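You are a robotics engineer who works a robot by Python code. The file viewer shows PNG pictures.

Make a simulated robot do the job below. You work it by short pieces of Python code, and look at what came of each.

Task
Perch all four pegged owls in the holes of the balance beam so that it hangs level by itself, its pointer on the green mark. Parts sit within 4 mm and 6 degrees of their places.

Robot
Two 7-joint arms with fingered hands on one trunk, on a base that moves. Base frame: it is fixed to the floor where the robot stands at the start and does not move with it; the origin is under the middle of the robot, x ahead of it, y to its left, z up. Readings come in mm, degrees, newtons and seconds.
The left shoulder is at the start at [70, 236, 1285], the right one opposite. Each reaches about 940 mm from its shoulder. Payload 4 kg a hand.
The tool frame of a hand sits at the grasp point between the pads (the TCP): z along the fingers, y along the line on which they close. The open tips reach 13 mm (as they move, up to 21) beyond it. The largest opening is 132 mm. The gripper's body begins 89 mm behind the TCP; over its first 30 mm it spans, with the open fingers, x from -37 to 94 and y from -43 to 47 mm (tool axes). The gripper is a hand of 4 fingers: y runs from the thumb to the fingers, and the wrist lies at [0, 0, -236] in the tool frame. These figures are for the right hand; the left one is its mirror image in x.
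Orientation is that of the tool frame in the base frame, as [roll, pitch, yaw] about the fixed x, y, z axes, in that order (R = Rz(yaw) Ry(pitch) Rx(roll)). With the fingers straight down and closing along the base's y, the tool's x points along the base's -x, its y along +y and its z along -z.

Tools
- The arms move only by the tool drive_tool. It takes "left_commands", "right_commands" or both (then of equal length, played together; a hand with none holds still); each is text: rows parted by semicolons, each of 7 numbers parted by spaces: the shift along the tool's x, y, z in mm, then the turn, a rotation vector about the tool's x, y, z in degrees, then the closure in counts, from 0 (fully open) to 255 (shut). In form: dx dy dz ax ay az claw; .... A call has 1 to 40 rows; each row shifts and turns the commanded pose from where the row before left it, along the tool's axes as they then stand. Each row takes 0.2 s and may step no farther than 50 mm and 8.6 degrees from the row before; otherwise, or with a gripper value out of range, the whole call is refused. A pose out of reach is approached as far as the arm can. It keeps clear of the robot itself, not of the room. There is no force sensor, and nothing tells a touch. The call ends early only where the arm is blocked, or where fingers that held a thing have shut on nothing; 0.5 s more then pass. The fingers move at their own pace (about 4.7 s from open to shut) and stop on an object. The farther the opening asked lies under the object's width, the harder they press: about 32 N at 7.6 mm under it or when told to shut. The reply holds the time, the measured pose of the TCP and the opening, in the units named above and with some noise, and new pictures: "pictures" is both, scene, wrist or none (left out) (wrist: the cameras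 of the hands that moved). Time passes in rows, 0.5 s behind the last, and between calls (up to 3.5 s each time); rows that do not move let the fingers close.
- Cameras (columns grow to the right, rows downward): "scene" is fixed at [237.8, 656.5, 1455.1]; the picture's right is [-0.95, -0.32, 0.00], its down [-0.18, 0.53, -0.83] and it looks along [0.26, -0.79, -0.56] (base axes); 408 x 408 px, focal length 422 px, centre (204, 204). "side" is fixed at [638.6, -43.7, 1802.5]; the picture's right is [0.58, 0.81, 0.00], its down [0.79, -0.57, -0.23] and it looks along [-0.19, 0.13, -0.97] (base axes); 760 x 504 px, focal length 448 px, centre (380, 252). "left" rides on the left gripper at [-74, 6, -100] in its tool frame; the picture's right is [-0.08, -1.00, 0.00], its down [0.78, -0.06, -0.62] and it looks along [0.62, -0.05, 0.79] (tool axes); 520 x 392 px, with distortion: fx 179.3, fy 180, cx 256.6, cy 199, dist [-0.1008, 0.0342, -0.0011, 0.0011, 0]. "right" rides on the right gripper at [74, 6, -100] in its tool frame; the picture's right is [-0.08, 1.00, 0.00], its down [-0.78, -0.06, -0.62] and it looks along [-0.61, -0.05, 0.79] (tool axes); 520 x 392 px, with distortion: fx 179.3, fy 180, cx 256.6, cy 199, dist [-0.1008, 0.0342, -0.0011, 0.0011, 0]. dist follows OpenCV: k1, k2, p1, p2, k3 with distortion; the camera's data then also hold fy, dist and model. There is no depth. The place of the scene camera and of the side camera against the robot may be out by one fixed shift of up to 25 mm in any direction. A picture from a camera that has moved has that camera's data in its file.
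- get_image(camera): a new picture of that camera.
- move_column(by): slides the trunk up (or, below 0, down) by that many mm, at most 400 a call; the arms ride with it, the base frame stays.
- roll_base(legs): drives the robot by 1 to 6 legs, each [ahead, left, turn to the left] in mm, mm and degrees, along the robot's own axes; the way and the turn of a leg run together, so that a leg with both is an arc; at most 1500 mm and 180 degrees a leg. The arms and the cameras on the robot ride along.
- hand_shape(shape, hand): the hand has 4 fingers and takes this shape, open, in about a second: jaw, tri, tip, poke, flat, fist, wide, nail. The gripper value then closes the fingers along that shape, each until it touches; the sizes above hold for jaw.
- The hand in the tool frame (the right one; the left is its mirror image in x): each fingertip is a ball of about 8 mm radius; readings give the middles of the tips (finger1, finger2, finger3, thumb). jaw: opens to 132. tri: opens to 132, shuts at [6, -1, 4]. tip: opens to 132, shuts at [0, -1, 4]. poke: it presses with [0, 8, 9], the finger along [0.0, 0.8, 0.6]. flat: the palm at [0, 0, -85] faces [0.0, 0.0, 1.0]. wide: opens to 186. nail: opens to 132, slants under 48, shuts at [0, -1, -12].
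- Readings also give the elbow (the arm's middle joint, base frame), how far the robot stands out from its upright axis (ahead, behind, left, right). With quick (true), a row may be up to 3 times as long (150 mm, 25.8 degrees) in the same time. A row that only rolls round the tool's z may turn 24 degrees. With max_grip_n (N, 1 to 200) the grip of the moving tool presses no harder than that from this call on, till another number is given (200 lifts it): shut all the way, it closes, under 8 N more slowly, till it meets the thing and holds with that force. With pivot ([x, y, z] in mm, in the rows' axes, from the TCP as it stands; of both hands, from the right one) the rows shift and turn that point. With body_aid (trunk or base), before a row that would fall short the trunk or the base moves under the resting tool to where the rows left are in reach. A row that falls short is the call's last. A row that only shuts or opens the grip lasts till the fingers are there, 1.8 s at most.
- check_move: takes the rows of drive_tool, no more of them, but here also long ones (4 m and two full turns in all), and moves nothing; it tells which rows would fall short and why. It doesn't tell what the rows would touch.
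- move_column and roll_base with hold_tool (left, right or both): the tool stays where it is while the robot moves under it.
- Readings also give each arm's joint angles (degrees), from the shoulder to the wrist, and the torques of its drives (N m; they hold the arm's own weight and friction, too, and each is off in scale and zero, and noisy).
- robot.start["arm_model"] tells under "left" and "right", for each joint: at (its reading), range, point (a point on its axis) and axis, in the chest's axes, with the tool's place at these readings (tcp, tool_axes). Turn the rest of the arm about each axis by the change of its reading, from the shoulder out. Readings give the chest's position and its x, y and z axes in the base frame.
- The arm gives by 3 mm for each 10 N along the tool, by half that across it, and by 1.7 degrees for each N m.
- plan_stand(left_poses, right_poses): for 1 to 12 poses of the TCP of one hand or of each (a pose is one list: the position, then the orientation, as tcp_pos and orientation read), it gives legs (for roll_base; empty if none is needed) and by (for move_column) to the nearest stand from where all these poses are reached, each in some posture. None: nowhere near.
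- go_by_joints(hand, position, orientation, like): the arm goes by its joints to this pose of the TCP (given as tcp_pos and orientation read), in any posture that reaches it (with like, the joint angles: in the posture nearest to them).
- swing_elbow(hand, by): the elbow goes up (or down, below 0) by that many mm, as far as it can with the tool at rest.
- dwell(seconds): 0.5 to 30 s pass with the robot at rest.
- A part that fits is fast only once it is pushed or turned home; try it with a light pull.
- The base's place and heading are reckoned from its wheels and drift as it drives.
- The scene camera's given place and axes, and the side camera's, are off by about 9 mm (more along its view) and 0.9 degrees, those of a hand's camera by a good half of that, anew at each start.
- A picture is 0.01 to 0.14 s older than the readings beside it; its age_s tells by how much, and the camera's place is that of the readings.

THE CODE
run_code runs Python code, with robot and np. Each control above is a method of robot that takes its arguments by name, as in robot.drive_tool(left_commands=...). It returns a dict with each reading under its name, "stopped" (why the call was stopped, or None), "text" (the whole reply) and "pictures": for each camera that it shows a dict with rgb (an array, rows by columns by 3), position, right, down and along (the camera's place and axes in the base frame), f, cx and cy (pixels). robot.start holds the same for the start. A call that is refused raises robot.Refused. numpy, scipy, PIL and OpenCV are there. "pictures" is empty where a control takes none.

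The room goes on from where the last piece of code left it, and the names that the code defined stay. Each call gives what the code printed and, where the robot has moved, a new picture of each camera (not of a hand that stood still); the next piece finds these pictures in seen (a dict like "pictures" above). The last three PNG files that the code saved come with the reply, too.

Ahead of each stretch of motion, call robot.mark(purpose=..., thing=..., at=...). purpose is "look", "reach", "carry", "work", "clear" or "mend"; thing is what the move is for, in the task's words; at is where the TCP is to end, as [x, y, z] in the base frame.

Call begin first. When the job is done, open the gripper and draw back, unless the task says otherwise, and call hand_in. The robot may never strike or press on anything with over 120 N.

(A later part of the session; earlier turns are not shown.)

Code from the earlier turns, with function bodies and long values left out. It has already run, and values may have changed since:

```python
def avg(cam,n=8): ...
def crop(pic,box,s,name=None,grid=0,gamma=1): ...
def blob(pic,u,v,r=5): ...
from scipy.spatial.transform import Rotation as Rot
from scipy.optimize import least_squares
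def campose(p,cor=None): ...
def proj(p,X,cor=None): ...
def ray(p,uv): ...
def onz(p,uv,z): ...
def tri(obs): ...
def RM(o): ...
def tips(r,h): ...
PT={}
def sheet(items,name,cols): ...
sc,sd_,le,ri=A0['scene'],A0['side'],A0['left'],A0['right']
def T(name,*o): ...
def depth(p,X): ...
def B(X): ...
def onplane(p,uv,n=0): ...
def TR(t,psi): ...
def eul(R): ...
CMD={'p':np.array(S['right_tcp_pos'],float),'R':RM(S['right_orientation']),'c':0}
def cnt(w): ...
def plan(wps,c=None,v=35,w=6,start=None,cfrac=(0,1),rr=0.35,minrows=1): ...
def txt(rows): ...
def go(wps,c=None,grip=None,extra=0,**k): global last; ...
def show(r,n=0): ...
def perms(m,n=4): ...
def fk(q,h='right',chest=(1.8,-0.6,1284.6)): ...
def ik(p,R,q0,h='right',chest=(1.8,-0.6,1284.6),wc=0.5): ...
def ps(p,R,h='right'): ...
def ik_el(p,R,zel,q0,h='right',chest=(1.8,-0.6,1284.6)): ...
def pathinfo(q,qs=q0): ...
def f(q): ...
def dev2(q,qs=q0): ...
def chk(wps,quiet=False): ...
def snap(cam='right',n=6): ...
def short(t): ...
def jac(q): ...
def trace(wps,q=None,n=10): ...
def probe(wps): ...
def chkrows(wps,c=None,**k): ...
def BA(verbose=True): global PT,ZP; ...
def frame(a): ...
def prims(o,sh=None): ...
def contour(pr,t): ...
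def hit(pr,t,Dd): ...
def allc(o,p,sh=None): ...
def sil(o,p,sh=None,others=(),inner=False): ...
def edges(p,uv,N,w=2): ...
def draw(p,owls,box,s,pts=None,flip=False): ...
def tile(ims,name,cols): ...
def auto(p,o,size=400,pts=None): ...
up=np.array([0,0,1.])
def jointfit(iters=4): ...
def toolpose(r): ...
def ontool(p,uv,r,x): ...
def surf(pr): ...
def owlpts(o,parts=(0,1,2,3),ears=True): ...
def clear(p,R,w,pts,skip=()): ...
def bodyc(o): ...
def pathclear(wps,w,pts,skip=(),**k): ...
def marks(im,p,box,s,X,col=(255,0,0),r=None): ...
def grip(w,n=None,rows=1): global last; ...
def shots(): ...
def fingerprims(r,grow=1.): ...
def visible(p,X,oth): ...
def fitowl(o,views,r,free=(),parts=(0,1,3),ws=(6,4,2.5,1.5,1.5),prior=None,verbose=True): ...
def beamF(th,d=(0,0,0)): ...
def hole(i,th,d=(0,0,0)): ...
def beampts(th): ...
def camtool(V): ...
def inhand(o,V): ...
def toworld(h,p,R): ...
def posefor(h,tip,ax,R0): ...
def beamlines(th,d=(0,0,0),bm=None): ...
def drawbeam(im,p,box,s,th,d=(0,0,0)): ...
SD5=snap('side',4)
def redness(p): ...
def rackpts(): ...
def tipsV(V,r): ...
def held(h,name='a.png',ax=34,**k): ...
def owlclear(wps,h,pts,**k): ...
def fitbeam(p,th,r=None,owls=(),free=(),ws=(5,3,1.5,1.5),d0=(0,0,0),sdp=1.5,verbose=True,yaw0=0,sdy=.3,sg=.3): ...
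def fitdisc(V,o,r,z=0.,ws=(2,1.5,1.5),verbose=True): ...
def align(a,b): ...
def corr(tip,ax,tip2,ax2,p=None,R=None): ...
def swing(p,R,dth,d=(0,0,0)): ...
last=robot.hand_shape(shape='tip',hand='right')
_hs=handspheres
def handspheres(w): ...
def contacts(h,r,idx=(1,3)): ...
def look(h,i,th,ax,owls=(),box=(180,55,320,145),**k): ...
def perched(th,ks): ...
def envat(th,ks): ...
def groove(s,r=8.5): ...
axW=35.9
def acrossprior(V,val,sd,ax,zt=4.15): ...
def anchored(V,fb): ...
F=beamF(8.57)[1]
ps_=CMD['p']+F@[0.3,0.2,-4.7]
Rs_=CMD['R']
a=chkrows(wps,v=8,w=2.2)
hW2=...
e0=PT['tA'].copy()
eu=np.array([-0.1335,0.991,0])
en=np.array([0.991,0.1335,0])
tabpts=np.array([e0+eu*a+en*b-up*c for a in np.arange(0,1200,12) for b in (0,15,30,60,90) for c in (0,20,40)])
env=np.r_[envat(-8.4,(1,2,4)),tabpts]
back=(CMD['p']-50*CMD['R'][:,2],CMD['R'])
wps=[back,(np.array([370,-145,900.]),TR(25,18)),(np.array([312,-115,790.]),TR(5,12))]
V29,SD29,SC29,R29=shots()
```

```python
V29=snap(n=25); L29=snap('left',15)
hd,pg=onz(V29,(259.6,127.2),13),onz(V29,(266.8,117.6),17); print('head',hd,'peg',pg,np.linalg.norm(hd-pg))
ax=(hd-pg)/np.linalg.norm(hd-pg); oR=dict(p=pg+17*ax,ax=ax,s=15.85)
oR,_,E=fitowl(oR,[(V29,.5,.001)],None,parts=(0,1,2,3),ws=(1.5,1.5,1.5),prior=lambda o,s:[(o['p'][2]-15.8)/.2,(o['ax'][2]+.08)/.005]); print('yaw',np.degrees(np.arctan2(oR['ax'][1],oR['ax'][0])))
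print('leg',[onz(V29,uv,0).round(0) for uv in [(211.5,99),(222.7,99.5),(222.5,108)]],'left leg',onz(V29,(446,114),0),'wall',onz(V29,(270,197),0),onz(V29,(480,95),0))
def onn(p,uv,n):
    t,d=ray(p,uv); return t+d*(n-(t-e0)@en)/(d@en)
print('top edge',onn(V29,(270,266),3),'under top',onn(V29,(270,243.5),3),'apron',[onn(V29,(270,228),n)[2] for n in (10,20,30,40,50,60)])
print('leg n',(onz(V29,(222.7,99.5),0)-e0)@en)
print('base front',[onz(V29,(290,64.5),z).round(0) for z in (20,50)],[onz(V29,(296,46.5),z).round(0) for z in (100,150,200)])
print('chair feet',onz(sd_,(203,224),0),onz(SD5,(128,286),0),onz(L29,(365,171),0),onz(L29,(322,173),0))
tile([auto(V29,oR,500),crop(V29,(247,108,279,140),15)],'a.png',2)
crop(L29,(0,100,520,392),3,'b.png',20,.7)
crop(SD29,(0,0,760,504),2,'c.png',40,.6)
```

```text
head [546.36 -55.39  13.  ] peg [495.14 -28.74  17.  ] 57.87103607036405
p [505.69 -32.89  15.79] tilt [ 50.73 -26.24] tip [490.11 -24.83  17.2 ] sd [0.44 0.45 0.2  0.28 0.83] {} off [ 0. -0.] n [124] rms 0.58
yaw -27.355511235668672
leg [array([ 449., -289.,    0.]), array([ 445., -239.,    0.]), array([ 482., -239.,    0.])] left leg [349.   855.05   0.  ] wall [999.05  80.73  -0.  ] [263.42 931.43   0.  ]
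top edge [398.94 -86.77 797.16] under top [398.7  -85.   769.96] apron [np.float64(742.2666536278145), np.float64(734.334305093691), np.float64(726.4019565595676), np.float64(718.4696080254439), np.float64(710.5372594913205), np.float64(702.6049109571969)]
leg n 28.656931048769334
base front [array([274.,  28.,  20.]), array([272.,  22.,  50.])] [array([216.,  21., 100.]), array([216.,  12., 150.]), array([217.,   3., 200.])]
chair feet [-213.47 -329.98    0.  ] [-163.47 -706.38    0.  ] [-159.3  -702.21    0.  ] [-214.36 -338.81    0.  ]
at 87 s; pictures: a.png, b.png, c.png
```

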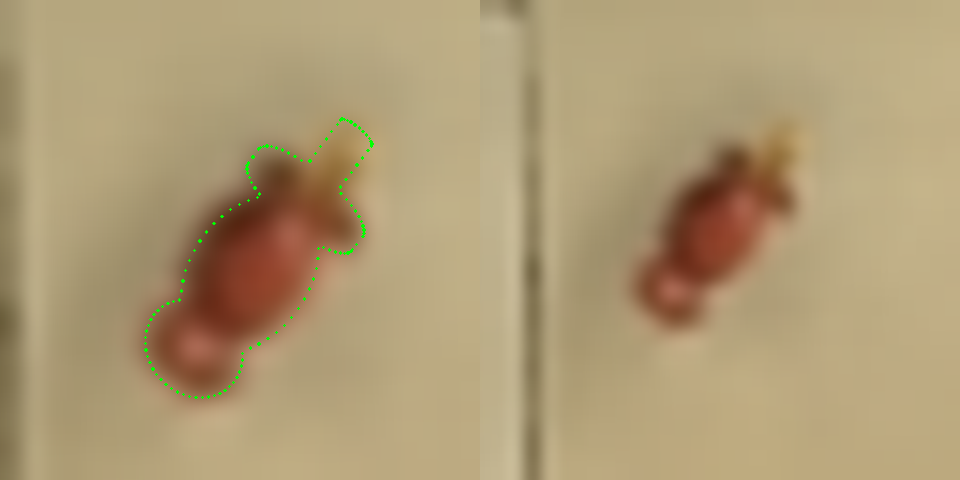

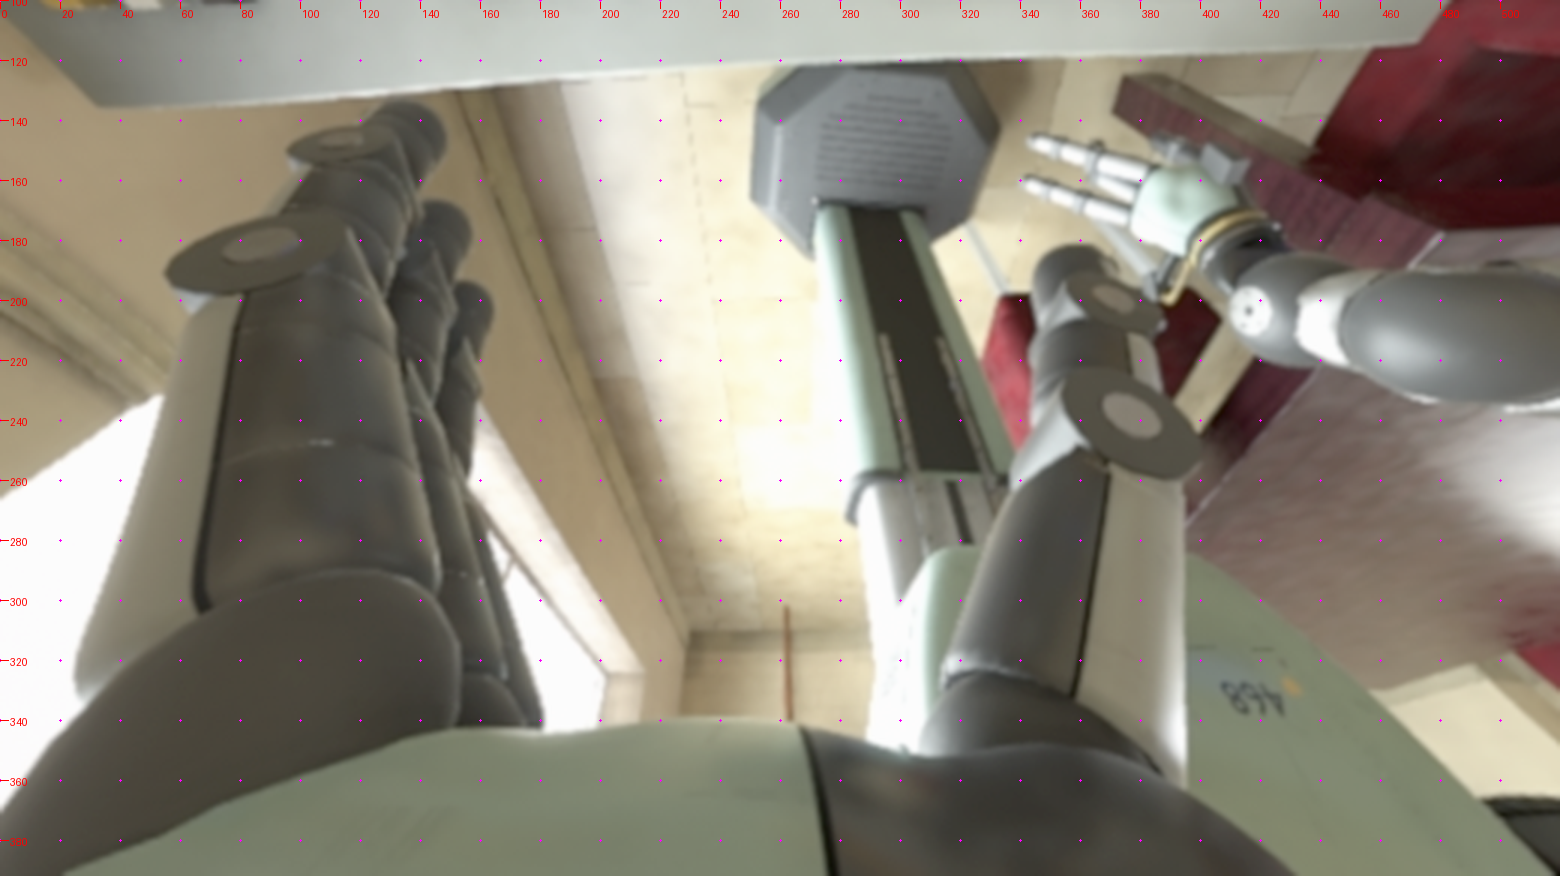

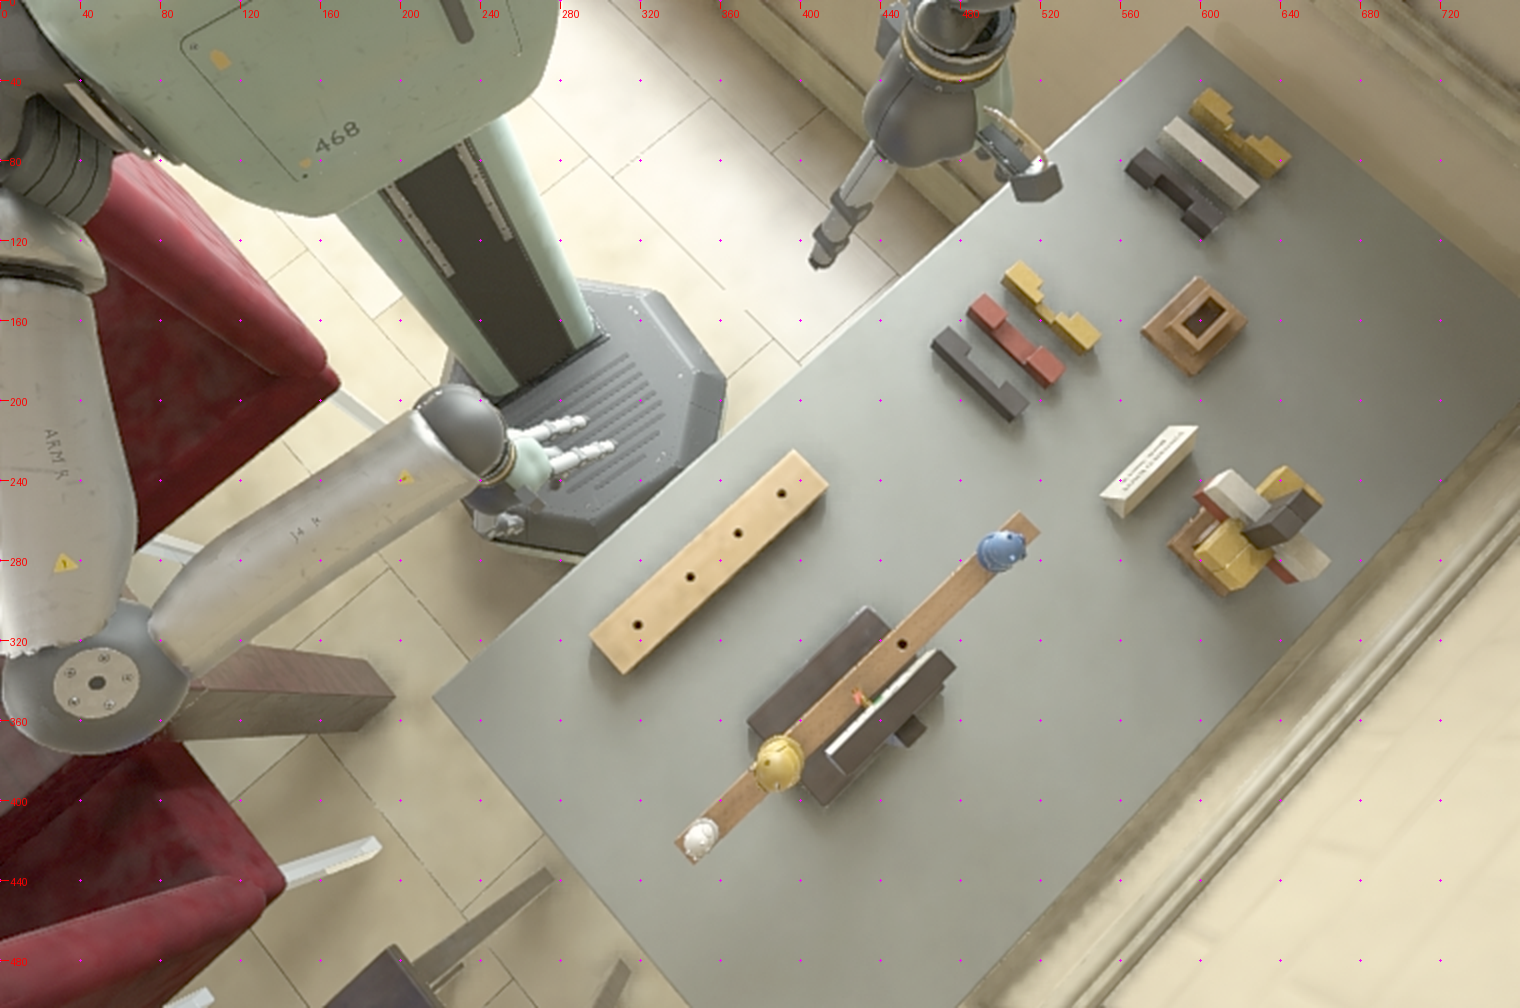

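```python
def boxd(X,o,A,lo,hi):
    q=(X-o)@A; d=np.maximum(np.array(lo)-q,q-np.array(hi)); return np.linalg.norm(np.maximum(d,0),axis=1)+np.minimum(d.max(1),0)
AT=np.array([en,eu,up]).T; eo=np.array([e0[0],e0[1],0])
print('dining',[((onz(sd_,uv,765)-eo)@AT).round(0) for uv in [(78,343),(0,278)]],((onz(sc,(331,173),765)-eo)@AT).round(0),((onz(L29,(481,176),765)-eo)@AT).round(0),'chair',((np.array([-213,-330,0])-eo)@AT).round(0))
OBST={'top':([0,0,768],[600,1235,830]),'apron':([25,25,712],[570,1210,770]),'leg':([24,24,0],[82,82,770]),'dining':([-1200,-1500,660],[-200,-225,775]),'dleg':([-360,-380,0],[-230,-240,700]),'chair':([-1100,-450,0],[-610,100,520]),'chairback':([-1100,0,0],[-610,190,980]),'stool':([140,-600,0],[520,-200,1050]),'wall':([-3000,1245,0],[700,1400,2500]),'bal':([240,110,800],[360,620,1120])}
def roomd(X):
    D_={k:boxd(X,eo,AT,*v) for k,v in OBST.items()}; D_['floor']=X[:,2]
    r=np.hypot(X[:,0],X[:,1]); D_['base']=np.maximum.reduce([r-290,X[:,2]-200,((r-290)*120+(X[:,2]-80)*55)/132]); return D_
def armsph(q,cz,h='right',w=45):
    a,b,pts=fk(q,h,(3,0.5,cz)); out=[];lab=[]
    for n,i,j,r0,r1 in [('upper',1,3,62,58),('fore',3,4,55,48),('wr',4,5,48,56)]:
        for s in np.linspace(0,1,10): out.append(np.r_[pts[i]+(pts[j]-pts[i])*s,r0+(r1-r0)*s]); lab.append(n)
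    Sx,l=handspheres(w) if h=='right' else _hs(132)
    if h=='left': Sx=Sx*[-1,1,1,1]
    return np.r_[out,np.c_[a+Sx[:,:3]@b.T,Sx[:,3]]],lab+l
def armclear(qs,czs,h='right',n=3,skip=()):
    best={}
    for q,cz in zip(qs,czs):
        Sx,lab=armsph(q,cz,h)
        for k,d in roomd(Sx[:,:3]).items():
            d=d-Sx[:,3]; i=d.argmin()
            if k not in skip and (k not in best or d[i]<best[k][0]): best[k]=(int(d[i]),k,lab[i])
    return sorted(best.values())[:n]
def colclear(q,z0,z1,h='right',**k): return armclear([q]*30,np.linspace(z0,z1,30),h,**k)
def jclear(q0,q1,cz,h='right',**k): return armclear([np.array(q0)+(np.array(q1)-q0)*s for s in np.linspace(0,1,25)],[cz]*25,h,**k)
qn=np.array(last['right_joint angles']); print(fk(qn,'right',(3,.5,1284))[0],fk(qn,'right',(3,.5,1284))[2][3]); print('down as is',colclear(qn,1284,754))
def rotv(R): return Rot.from_matrix(R).as_rotvec(degrees=True)
def ikj(p,R,cz,q0,j,val,h='right'):
    def f(q):
        a,b,pts=fk(q,h,(3,.5,cz)); return np.r_[a-p,3*rotv(b@R.T),q[j]-val]
    s=least_squares(f,np.array(q0,float),max_nfev=80); return s.x,np.linalg.norm(s.fun)
axR=42.4; nkR=oR['p']+axR*oR['ax']; psiR=np.degrees(np.arctan2(oR['ax'][1],oR['ax'][0])); print(nkR)
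for cz,tl in [(560,-12),(540,-15),(525,-20)]:
    R=TR(tl,psiR); g=nkR-R@[0,0,3.2]
    for j5 in (-60,-30,0,30):
        q,e=ikj(g,R,cz,[35,-8,-20,60,j5,-100,-60],4,j5); q2,e2=ikj(g+[0,0,70],TR(tl+8,psiR),cz,q,4,j5)
        print(cz,tl,q.round(0),round(e,1),armclear([q],[cz],n=2,skip=('floor',)),'| pre',q2.round(0),round(e2,1),armclear([q2],[cz],n=2,skip=('floor',)))
```

```text
dining [array([-226., -226.,  765.]), array([-470., -273.,  765.])] [-221. -231.  765.] [-219. -223.  765.] chair [-636.   73.    0.]
[ 308.98 -114.68  791.7 ] [ 373.31 -377.12 1187.94]
down as is [(10, 'top', 'fore'), (35, 'leg', 'fore'), (36, 'apron', 'fore')]
[543.23 -52.31  12.4 ]
560 -12 [  31.  -13.    7.   54.  -60. -101.   -0.] 0.0 [(30, 'leg', 'fore'), (52, 'base', 'upper')] | pre [  25.  -21.    9.   75.  -60. -114.   -3.] 0.0 [(20, 'base', 'upper'), (56, 'leg', 'fore')]
560 -12 [  26.  -14.    0.   63.  -30. -101.  -26.] 0.0 [(21, 'base', 'upper'), (51, 'leg', 'fore')] | pre [  21.  -15.   -4.   81.  -30. -110.  -24.] 0.0 [(2, 'base', 'upper'), (68, 'leg', 'fore')]
560 -12 [  24.  -12.   -8.   66.    0. -101.  -49.] 0.0 [(13, 'base', 'upper'), (70, 'leg', 'fore')] | pre [  21.  -10.  -16.   83.    0. -109.  -44.] 0.0 [(3, 'base', 'upper'), (78, 'leg', 'fore')]
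560 -12 [  26.  -12.  -16.   63.   30. -101.  -73.] 0.0 [(22, 'base', 'upper'), (87, 'leg', 'fore')] | pre [  24.   -5.  -27.   81.   30. -110.  -64.] 0.0 [(27, 'base', 'upper'), (83, 'leg', 'fore')]
540 -15 [  33.  -16.   15.   54.  -60. -107.   -3.] 0.0 [(32, 'leg', 'fore'), (45, 'base', 'upper')] | pre [  28.  -24.   15.   75.  -60. -120.   -6.] 0.0 [(14, 'base', 'upper'), (58, 'leg', 'fore')]
540 -15 [  27.  -16.    5.   64.  -30. -106.  -28.] 0.0 [(16, 'base', 'upper'), (51, 'leg', 'fore')] | pre [  23.  -17.   -0.   81.  -30. -114.  -26.] 0.0 [(-8, 'base', 'upper'), (68, 'leg', 'fore')]
540 -15 [  26.  -13.   -6.   66.    0. -106.  -51.] 0.0 [(11, 'base', 'upper'), (69, 'leg', 'fore')] | pre [  23.  -11.  -13.   83.    0. -113.  -46.] 0.0 [(0, 'base', 'upper'), (76, 'leg', 'fore')]
540 -15 [  28.  -12.  -15.   64.   30. -106.  -73.] 0.0 [(23, 'base', 'upper'), (81, 'leg', 'fore')] | pre [  26.   -6.  -26.   81.   30. -114.  -65.] 0.0 [(28, 'base', 'upper'), (77, 'leg', 'fore')]
525 -20 [  37.  -18.   22.   50.  -60. -112.   -5.] 0.0 [(31, 'leg', 'fore'), (51, 'base', 'upper')] | pre [  32.  -27.   23.   72.  -60. -125.   -8.] 0.0 [(17, 'base', 'upper'), (57, 'leg', 'fore')]
525 -20 [  31.  -17.   10.   60.  -30. -110.  -30.] 0.0 [(25, 'base', 'upper'), (47, 'leg', 'fore')] | pre [  27.  -20.    5.   78.  -30. -119.  -28.] 0.0 [(-4, 'base', 'upper'), (64, 'leg', 'fore')]
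525 -20 [  29.  -15.   -2.   63.    0. -109.  -52.] 0.0 [(19, 'base', 'upper'), (63, 'leg', 'fore')] | pre [  26.  -13.   -9.   80.    0. -117.  -48.] 0.0 [(4, 'base', 'upper'), (73, 'leg', 'fore')]
525 -20 [  31.  -12.  -12.   60.   30. -110.  -75.] 0.0 [(32, 'base', 'upper'), (73, 'leg', 'fore')] | pre [  29.   -7.  -22.   78.   30. -119.  -68.] 0.0 [(32, 'base', 'upper'), (71, 'leg', 'fore')]
at 87 s; pictures: none, as the robot has not moved
```

```python
BXY=np.array([0.,150.])
def CH(cz): return (3+BXY[0],.5+BXY[1],cz)
def roomd(X):
    D_={k:boxd(X,eo,AT,*v) for k,v in OBST.items()}; D_['floor']=X[:,2]
    r=np.hypot(X[:,0]-BXY[0],X[:,1]-BXY[1]); D_['base']=np.maximum.reduce([r-290,X[:,2]-200,((r-290)*120+(X[:,2]-80)*55)/132]); return D_
def armsph(q,cz,h='right',w=45):
    a,b,pts=fk(q,h,CH(cz)); out=[];lab=[]
    for n,i,j,r0,r1 in [('upper',1,3,62,58),('fore',3,4,55,48),('wr',4,5,48,56)]:
        for s in np.linspace(0,1,10): out.append(np.r_[pts[i]+(pts[j]-pts[i])*s,r0+(r1-r0)*s]); lab.append(n)
    Sx,l=handspheres(w) if h=='right' else _hs(132)
    if h=='left': Sx=Sx*[-1,1,1,1]
    return np.r_[out,np.c_[a+Sx[:,:3]@b.T,Sx[:,3]]],lab+l
def ikj(p,R,cz,q0,j,val,h='right'):
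    def f(q):
        a,b,pts=fk(q,h,CH(cz)); return np.r_[a-p,3*rotv(b@R.T),q[j]-val]
    s=least_squares(f,np.array(q0,float),max_nfev=80); return s.x,np.linalg.norm(s.fun)
for cz,tl in [(590,-12),(570,-17)]:
    R=TR(tl,psiR); g=nkR-R@[0,0,3.2]
    for j5 in (-60,-30,0,30):
        q,e=ikj(g,R,cz,[35,-8,-20,60,j5,-100,-60],4,j5); q2,e2=ikj(g+[0,0,65],TR(tl+10,psiR),cz,q,4,j5)
        print(cz,tl,q.round(0),armclear([q],[cz],n=2,skip=('floor',)),'| pre',q2.round(0),colclear(q2,885,cz,n=2,skip=('floor',)))
pL,RL=np.array(last['left_tcp_pos']),RM(last['left_orientation'])
for tgt in ([155,490,1200],[155,520,1200],[150,480,1250],[150,520,1150]):
    rows,_,_=plan([(np.array([300,440,1200.]),RL),(np.array(tgt,float),RL)],start=dict(p=pL,R=RL,c=0)); print(tgt,robot.check_move(left_commands=txt(rows))['text'][:150])
print(chkrows([(np.array([295,-170,640.]),TR(10,5))]))
```

```text
590 -12 [  29.   -3.   18.   56.  -60. -100.  -15.] [(52, 'leg', 'fore'), (84, 'base', 'upper')] | pre [  22.  -11.   20.   80.  -60. -110.  -19.] [(25, 'base', 'upper'), (44, 'apron', 'wr')]
590 -12 [  24.   -5.   12.   65.  -30. -100.  -41.] [(54, 'base', 'upper'), (75, 'leg', 'fore')] | pre [  17.   -6.    8.   86.  -30. -106.  -40.] [(16, 'base', 'upper'), (44, 'apron', 'wr')]
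590 -12 [  22.   -4.    4.   68.   -0. -100.  -64.] [(47, 'base', 'upper'), (105, 'leg', 'wr')] | pre [  16.   -2.   -2.   87.   -0. -105.  -60.] [(25, 'base', 'upper'), (44, 'apron', 'wr')]
590 -12 [  24.   -3.   -4.   65.   30. -100.  -88.] [(55, 'base', 'upper'), (110, 'leg', 'tP')] | pre [  18.    3.  -13.   86.   30. -106.  -80.] [(44, 'apron', 'wr'), (47, 'base', 'upper')]
570 -17 [  33.   -6.   26.   53.  -60. -107.  -18.] [(52, 'leg', 'fore'), (86, 'base', 'upper')] | pre [  27.  -15.   28.   78.  -60. -117.  -23.] [(25, 'apron', 'wr'), (30, 'base', 'upper')]
570 -17 [  27.   -6.   17.   62.  -30. -106.  -43.] [(60, 'base', 'upper'), (74, 'leg', 'fore')] | pre [  21.   -9.   13.   84.  -30. -112.  -42.] [(18, 'base', 'upper'), (25, 'apron', 'wr')]
570 -17 [  25.   -4.    7.   65.    0. -106.  -66.] [(54, 'base', 'upper'), (99, 'leg', 'fore')] | pre [  19.   -3.    1.   85.    0. -111.  -62.] [(25, 'apron', 'wr'), (27, 'base', 'upper')]
570 -17 [  27.   -2.   -3.   62.   30. -106.  -89.] [(66, 'base', 'upper'), (109, 'leg', 'tP')] | pre [  21.    3.  -12.   84.   30. -112.  -81.] [(25, 'apron', 'wr'), (53, 'base', 'upper')]
[155, 490, 1200] left hand would fall short: row 12, 13 (row 12: joint 2, 5 at its end (1 is at the shoulder); short by 7.0 mm and 0.0 degrees; another posture of the 
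[155, 520, 1200] left hand would fall short: row 13, 14 (row 13: joint 2, 5, 7 at its end (1 is at the shoulder); short by 15.0 mm and 0.0 degrees; another posture of 
[150, 480, 1250] left hand would fall short: row 12, 13, 14 (row 12: joint 2, 5 at its end (1 is at the shoulder); short by 24.0 mm and 0.0 degrees; another posture of
[150, 520, 1150] left hand would fall short: row 14 (row 14: joint 2, 7 at its end (1 is at the shoulder); short by 8.0 mm and 0.0 degrees; another posture of the arm 
ok
at 87 s; pictures: scene, side
```

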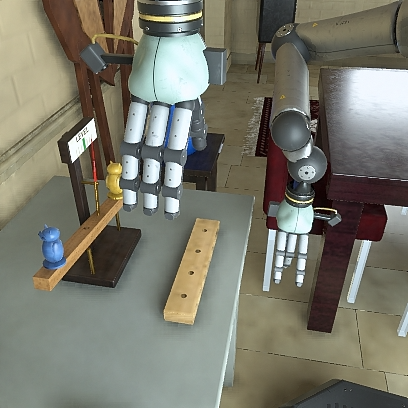

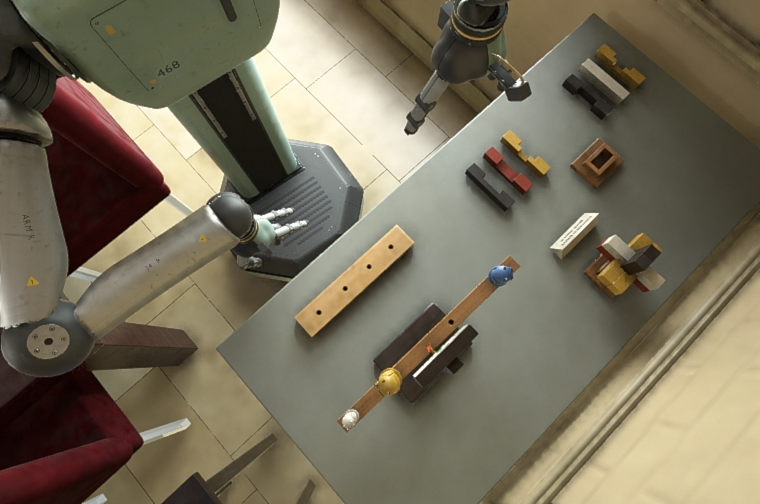

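```python
BXY[:]=(0,200)
qL=np.array(last['left_joint angles'])
for tgt,yaw in (([165,490,1180],40),([165,490,1180],60),([175,480,1160],60),([160,500,1150],45)):
    R_=Rot.from_euler('z',yaw,degrees=True).as_matrix()@RL; Rm=Rot.from_euler('z',yaw/2,degrees=True).as_matrix()@RL
    rows,_,_=plan([(np.array([300,400,1190.]),Rm),(np.array(tgt,float),R_)],start=dict(p=pL,R=RL,c=0)); print(tgt,yaw,robot.check_move(left_commands=txt(rows))['text'][:130])
    q,e=ikj(np.array(tgt)+[0,200,0],R_,1284,qL,1,143,'left'); print('   ',q.round(0),round(e,1),fk(q,'left',CH(1284))[2][3].round(0),colclear(q,1284,580,'left'))
for cz,tl in [(590,-12),(575,-15)]:
    R=TR(tl,psiR); g=nkR-R@[0,0,3.2]
    for j5 in (0,30,50):
        q,e=ikj(g,R,cz,[35,-8,-20,60,j5,-100,-60],4,j5); q2,e2=ikj(g+[0,0,65],TR(tl+10,psiR),cz,q,4,j5)
        print(cz,tl,q.round(0),armclear([q],[cz],n=2,skip=('floor',)),'| pre',q2.round(0),colclear(q2,885,cz,n=2,skip=('floor',)))
print('wall',[((onz(L29,uv,0)-eo)@AT).round(0) for uv in [(171,130),(200,220),(228,310)]],((onz(sd_,(450,115),0)-eo)@AT).round(0))
```

```text
[165, 490, 1180] 40 every row is in reach
left fingertips at the last pose, as now bent (base frame): [[134.0, 561.0, 1175.0], [116.0, 546.0, 1175.0],
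    [  52.  143.  -33.  138.  -86.   42. -128.] 0.0 [-126.  658. 1468.] [(42, 'top', 'cam'), (67, 'apron', 'cam'), (128, 'wall', 'f1c')]
[165, 490, 1180] 60 every row is in reach
left fingertips at the last pose, as now bent (base frame): [[111.0, 547.0, 1175.0], [100.0, 527.0, 1175.0],
    [  52.  143.  -33.  138.  -86.   42. -108.] 0.0 [-126.  658. 1468.] [(55, 'top', 'tD'), (80, 'apron', 'tD'), (126, 'wall', 'cam')]
[175, 480, 1160] 60 every row is in reach
left fingertips at the last pose, as now bent (base frame): [[121.0, 537.0, 1155.0], [110.0, 517.0, 1155.0],
    [  50.  143.  -35.  141.  -80.   40. -103.] 0.0 [-119.  659. 1475.] [(47, 'top', 'tD'), (72, 'apron', 't3'), (137, 'wall', 'cam')]
[160, 500, 1150] 45 every row is in reach
left fingertips at the last pose, as now bent (base frame): [[123.0, 568.0, 1145.0], [106.0, 552.0, 1146.0],
    [  54.  143.  -41.  139.  -82.   37. -124.] 0.0 [-130.  661. 1460.] [(50, 'top', 'cam'), (75, 'apron', 'cam'), (120, 'wall', 'f1c')]
590 -12 [  22.   -1.    8.   67.   -0. -101.  -69.] [(60, 'base', 'upper'), (110, 'leg', 'wr')] | pre [  16.    0.    3.   87.   -0. -105.  -66.] [(34, 'base', 'upper'), (44, 'apron', 'wr')]
590 -12 [  24.   -0.    0.   65.   30. -101.  -93.] [(69, 'base', 'upper'), (110, 'leg', 'tP')] | pre [  17.    5.   -8.   86.   30. -106.  -86.] [(44, 'apron', 'wr'), (56, 'base', 'upper')]
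590 -12 [  27.    0.   -4.   59.   50. -101. -109.] [(83, 'base', 'upper'), (110, 'leg', 'tP')] | pre [  20.    8.  -15.   83.   50. -108.  -99.] [(44, 'apron', 'wr'), (78, 'base', 'upper')]
575 -15 [  24.   -1.    9.   66.   -0. -105.  -70.] [(64, 'base', 'upper'), (108, 'leg', 'wr')] | pre [  18.   -1.    5.   86.    0. -109.  -67.] [(30, 'apron', 'wr'), (36, 'base', 'upper')]
575 -15 [  26.    1.   -0.   63.   30. -105.  -93.] [(75, 'base', 'upper'), (110, 'leg', 'tP')] | pre [  19.    5.   -8.   85.   30. -110.  -86.] [(30, 'apron', 'wr'), (61, 'base', 'upper')]
575 -15 [  29.    2.   -6.   58.   50. -106. -109.] [(89, 'base', 'upper'), (110, 'leg', 'tP')] | pre [  22.    9.  -16.   82.   50. -113.  -99.] [(30, 'apron', 'wr'), (86, 'base', 'upper')]
wall [array([-223., 1211.,    0.]), array([-1133.,  1216.,     0.]), array([-3595.,  1316.,     0.])] [-289. 1173.    0.]
at 87 s; pictures: scene, side
```

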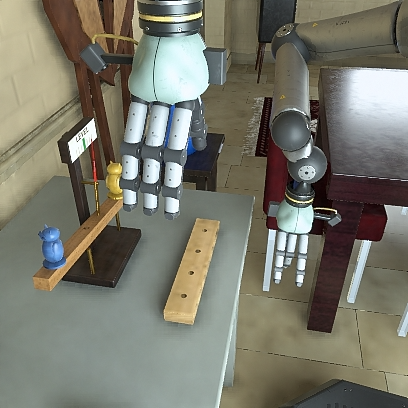

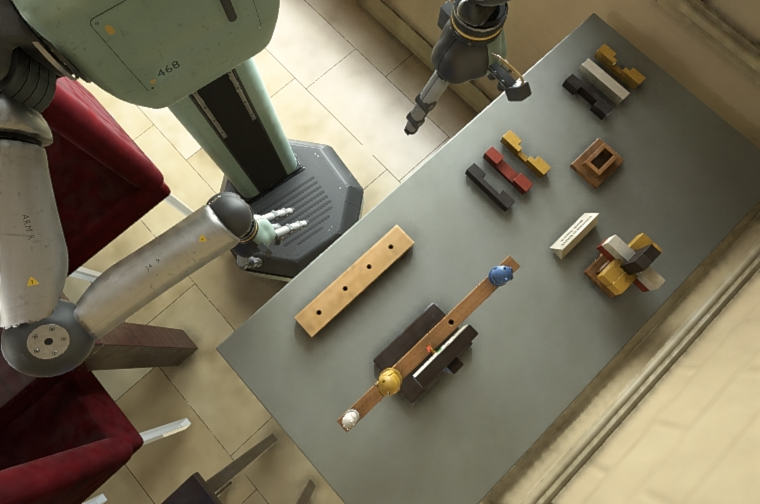

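```python
OBST['wall']=([-3000,1200,0],[700,1400,2500]); BXY[:]=(0,180)
R_=Rot.from_euler('z',60,degrees=True).as_matrix()@RL; Rm=Rot.from_euler('z',30,degrees=True).as_matrix()@RL
rowsL,endL,_=plan([(np.array([300,400,1185.]),Rm),(np.array([172,482,1160.]),R_)],start=dict(p=pL,R=RL,c=0))
rowsR,endR,_=plan([(np.array([285,-170,640.]),TR(10,0))],minrows=len(rowsL)); print(len(rowsL),len(rowsR))
t=robot.check_move(left_commands=txt(rowsL),right_commands=txt(rowsR))['text']; print(t[:100])
if t.startswith('every'):
    robot.mark(purpose='mend',thing='red owl',at=nkR.round(0).tolist())
    last=robot.drive_tool(left_commands=txt(rowsL),right_commands=txt(rowsR)); CMD.update(endR); print(last['text'])
    print(colclear(np.array(last['left_joint angles']),1284,570,'left'),colclear(np.array(last['right_joint angles']),1284,884))
```

```text
13 13
every row is in reach
left fingertips at the last pose, as now bent (base frame): [[118.0, 539.0, 11
clock: 90.1
left_tcp_pos: [171.1, 481.9, 1160.9]
left_orientation: [-179.8, -0.2, -120.0]
left_width: 131.7
left_shape: jaw
left_fingertips: [[-23.0, 74.5, 4.8], [0.5, 74.2, 5.2], [22.8, 73.9, 4.2], [-0.6, -75.9, 4.1]]
left_joint angles: [50.6, 144.8, -36.1, 140.9, -78.9, 40.3, -104.6]
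left_joint torques: [-3.74, 5.56, 6.23, -4.75, -0.04, 0.12, -0.14]
left_elbow: [-123.4, 451.5, 1477.0]
right_tcp_pos: [282.6, -169.7, 641.0]
right_orientation: [-179.7, 9.9, 179.9]
right_width: 45.0
right_shape: tip
right_fingertips: [[23.1, 101.6, -11.9], [0.2, 31.1, 4.7], [-23.4, 103.6, -12.3], [0.1, -32.4, 4.5]]
right_joint angles: [55.1, 37.3, -123.4, 109.9, -35.1, -51.6, 56.7]
right_joint torques: [11.85, 2.43, 5.03, 4.82, 0.12, -0.1, 0.08]
right_elbow: [300.6, -427.4, 1105.5]
left joints allow a turn about the tool's z of: [60.0, -270.0]
right joints allow a turn about the tool's z of: [280.0, -250.0]
trunk travel left (down, up): [-764.0, 176.0]
robot x, y, heading: [-0.9, 0.2, 0.1]
stands out: [375.0, 288.0, 578.0, 504.0]
chest position: [1.6, 0.9, 1285.3]
chest axes: [[1.0, 0.0, -0.0012], [0.0, 1.0, -0.0007], [0.0012, 0.0007, 1.0]]
[(55, 'top', 'tD'), (80, 'apron', 't3'), (109, 'wall', 'cam')] [(41, 'base', 'f1c'), (53, 'top', 'box'), (78, 'apron', 'box')]
at 90 s; pictures: scene, right, left, side
```

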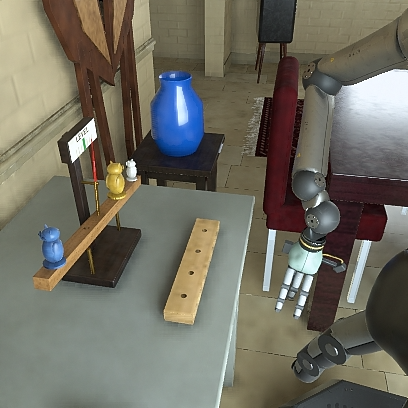

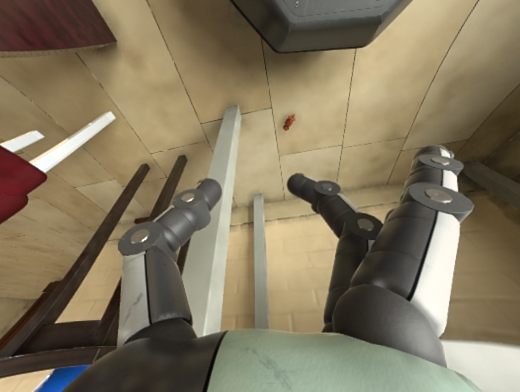

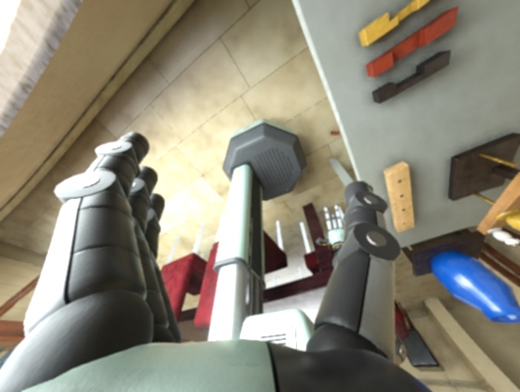

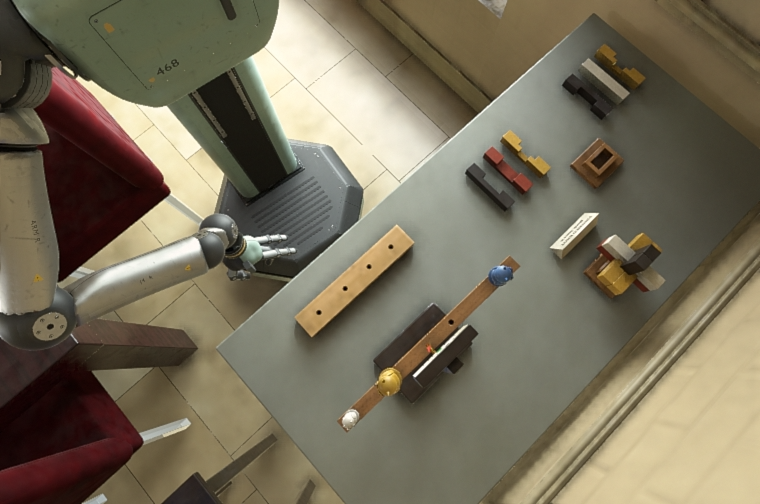

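```python
V30,SD30,SC30,R30=shots(); L30=snap('left',10)
tile([crop(L30,(0,0,160,160),5,None,10,.9),crop(SD30,(440,0,600,160),5,None,10,.8)],'a.png',2)
def line2(p,uv):
    t,d=ray(p,uv); return ((t-eo)@AT),d@AT
for uvL in [(0,103),(35,52),(0,58),(20,20)]:
    for uvS in [(500,17),(482,1)]:
        (a,da),(b,db)=line2(L30,uvL),line2(SD30,uvS); k=np.linalg.solve(np.c_[da[1:],-db[1:]],(b-a)[1:]); print(uvL,uvS,(b+k[1]*db).round(0))
o30,_,E=fitowl(oR,[(V30,.5,.5),(V29,.5,.5)],None,parts=(0,1,2,3),ws=(3,1.5,1.5),prior=lambda o,s:[(o['p'][2]-15.8)/2,(o['ax'][2]+.08)/.005])
```

```text
(0, 103) (500, 17) [-331. 1395.  373.]
(0, 103) (482, 1) [-421. 1391.  380.]
(35, 52) (500, 17) [-312. 1359.  417.]
(35, 52) (482, 1) [-399. 1355.  424.]
(0, 58) (500, 17) [-413. 1557.  174.]
(0, 58) (482, 1) [-515. 1551.  184.]
(20, 20) (500, 17) [-399. 1529.  208.]
(20, 20) (482, 1) [-499. 1523.  218.]
p [506.3  -34.11  14.34] tilt [ 50.53 -26.63] tip [490.78 -25.94  15.75] sd [1.7  1.59 1.9  0.28 0.54] {} off [-0.29 -0.27  0.31  0.03] n [124, 124] rms 0.55
at 90 s; pictures: a.png
```

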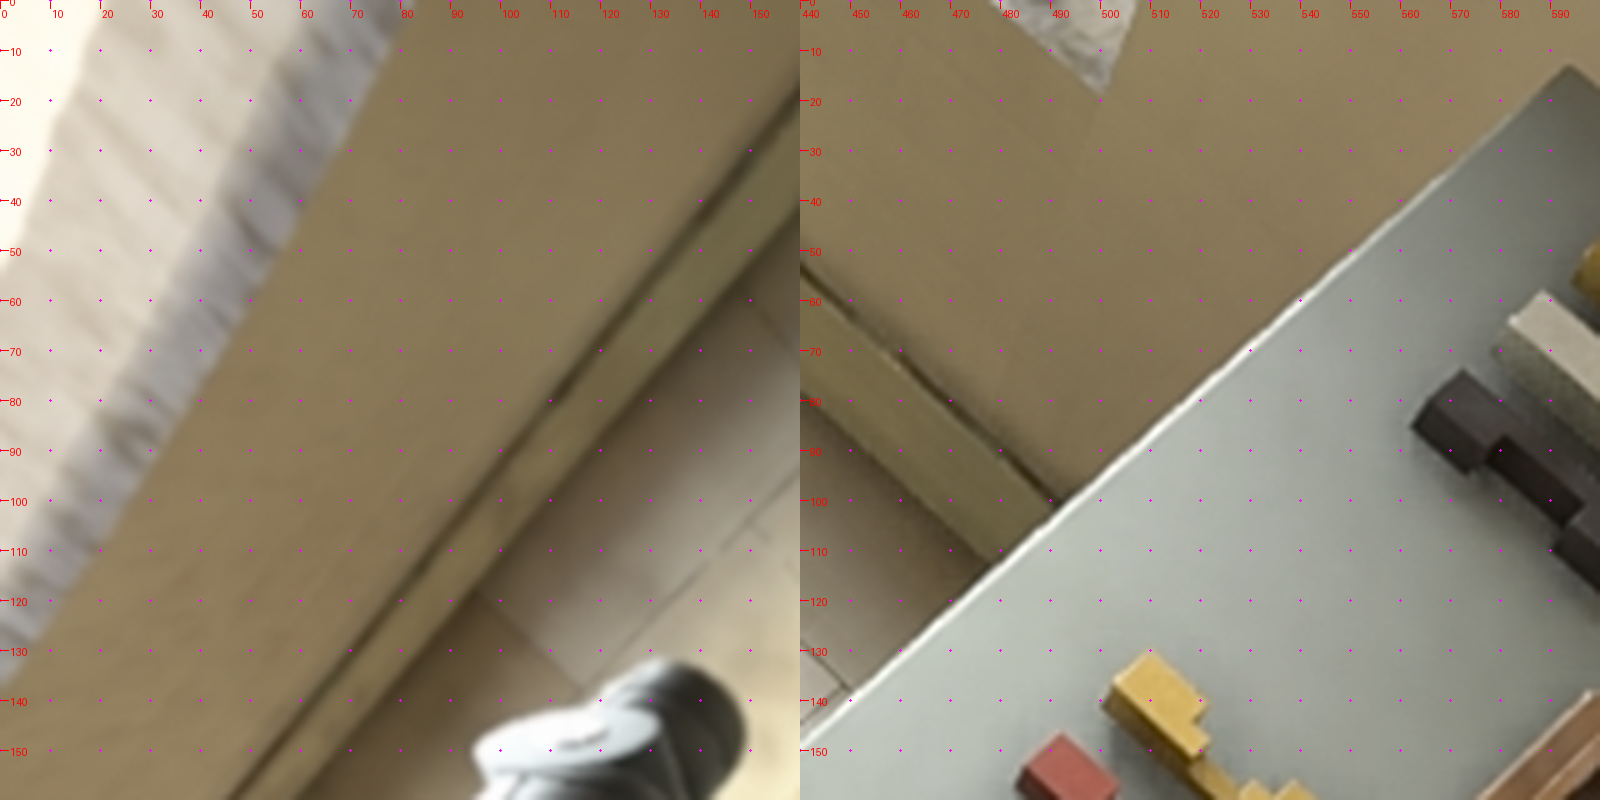

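```python
for uvL in [(0,140),(43,73),(84,0)]:
    for uvS in [(500.5,19.3),(477,0)]:
        (a,da),(b,db)=line2(L30,uvL),line2(SD30,uvS); k=np.linalg.solve(np.c_[da[1:],-db[1:]],(b-a)[1:]); print(uvL,uvS,(b+k[1]*db).round(0))
print(((onz(L30,(100,113),0)-eo)@AT).round(0))
Sx,lab=armsph(np.array(last['left_joint angles']),1284,'left'); q_=(Sx[:,:3]-eo)@AT; i=(q_[:,1]+Sx[:,3]).argmax(); print(lab[i],q_[i],Sx[i,3])
```

```text
(0, 140) (500.5, 19.3) [-263. 1271.  518.]
(0, 140) (477, 0) [-372. 1275.  509.]
(43, 73) (500.5, 19.3) [-265. 1275.  513.]
(43, 73) (477, 0) [-375. 1279.  505.]
(84, 0) (500.5, 19.3) [-263. 1270.  519.]
(84, 0) (477, 0) [-372. 1275.  510.]
[-1149.  1257.     0.]
cam [ -81.02 1071.21 1273.12] 19.0
at 90 s; pictures: none, as the robot has not moved
```

```python
def resync(r):
    CMD['p']=np.array(r['right_tcp_pos'],float); CMD['R']=RM(r['right_orientation']); BXY[:]=np.array(r['robot x, y, heading'][:2])+[.9,-.2]
last=robot.roll_base(legs=[[0,180,0]]); resync(last); show(last); print(last['robot x, y, heading'],last['left_tcp_pos'],{k:v['position'] for k,v in last['pictures'].items()})
cl=colclear(np.array(last['left_joint angles']),1284,570,'left'); cr=colclear(np.array(last['right_joint angles']),1284,884); print(cl,cr)
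V31,SD31,SC31,R31=shots()
o31,_,E=fitowl(oR,[(V31,.5,.001)],None,parts=(0,1,2,3),ws=(5,3,1.5,1.5),prior=lambda o,s:[(o['p'][2]-15.8)/.2,(o['ax'][2]+.08)/.005])
if last['stopped'] is None and cl[0][0]>30 and cr[0][0]>25 and np.linalg.norm(o31['p']-oR['p'])<12:
    last=robot.move_column(by=-400); resync(last); show(last)
```

```text
rows 0 t 92.2 stop None tcp [284.8, 13.2, 640.0] cmd [284.8  13.2 640. ] dR [0. 0. 0.] w 45.0
  tips [[23.1, 101.6, -11.9], [0.2, 31.1, 4.7], [-23.4, 103.6, -12.3], [0.1, -32.4, 4.5]] 
  q [55.1, 37.3, -123.4, 109.8, -35.1, -51.5, 56.7] tau [10.9, 3.32, 4.75, 4.94, 0.31, -0.05, -0.06] elbow [302.4, -241.7, 1105.0] chest [1.1, 183.1, 1285.7]
[1.6, 182.8, 0.4] [169.4, 665.1, 1159.9] {'scene': array([ 237.8,  656.5, 1455.1])}
[(52, 'top', 'tD'), (77, 'apron', 'tD'), (107, 'wall', 'cam')] [(42, 'base', 'f1c'), (50, 'top', 'box'), (75, 'apron', 'box')]
p [507.89 -33.19  15.79] tilt [ 50.61 -26.45] tip [492.35 -25.06  17.21] sd [0.41 0.4  0.2  0.28 0.74] {} off [ 0. -0.] n [117] rms 0.55
rows 0 t 97.0 stop None tcp [285.4, 12.4, 301.9] cmd [285.4  12.4 301.9] dR [0. 0. 0.] w 45.0
  tips [[23.1, 101.6, -11.9], [0.2, 31.1, 4.7], [-23.4, 103.6, -12.3], [0.1, -32.4, 4.5]] 
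  q [55.2, 37.3, -123.3, 110.0, -35.4, -51.6, 57.0] tau [10.73, 2.38, 4.84, 4.59, 0.25, -0.08, -0.02] elbow [300.7, -242.1, 762.7] chest [2.0, 182.1, 944.2]
at 97 s; pictures: scene, right, left, side
```

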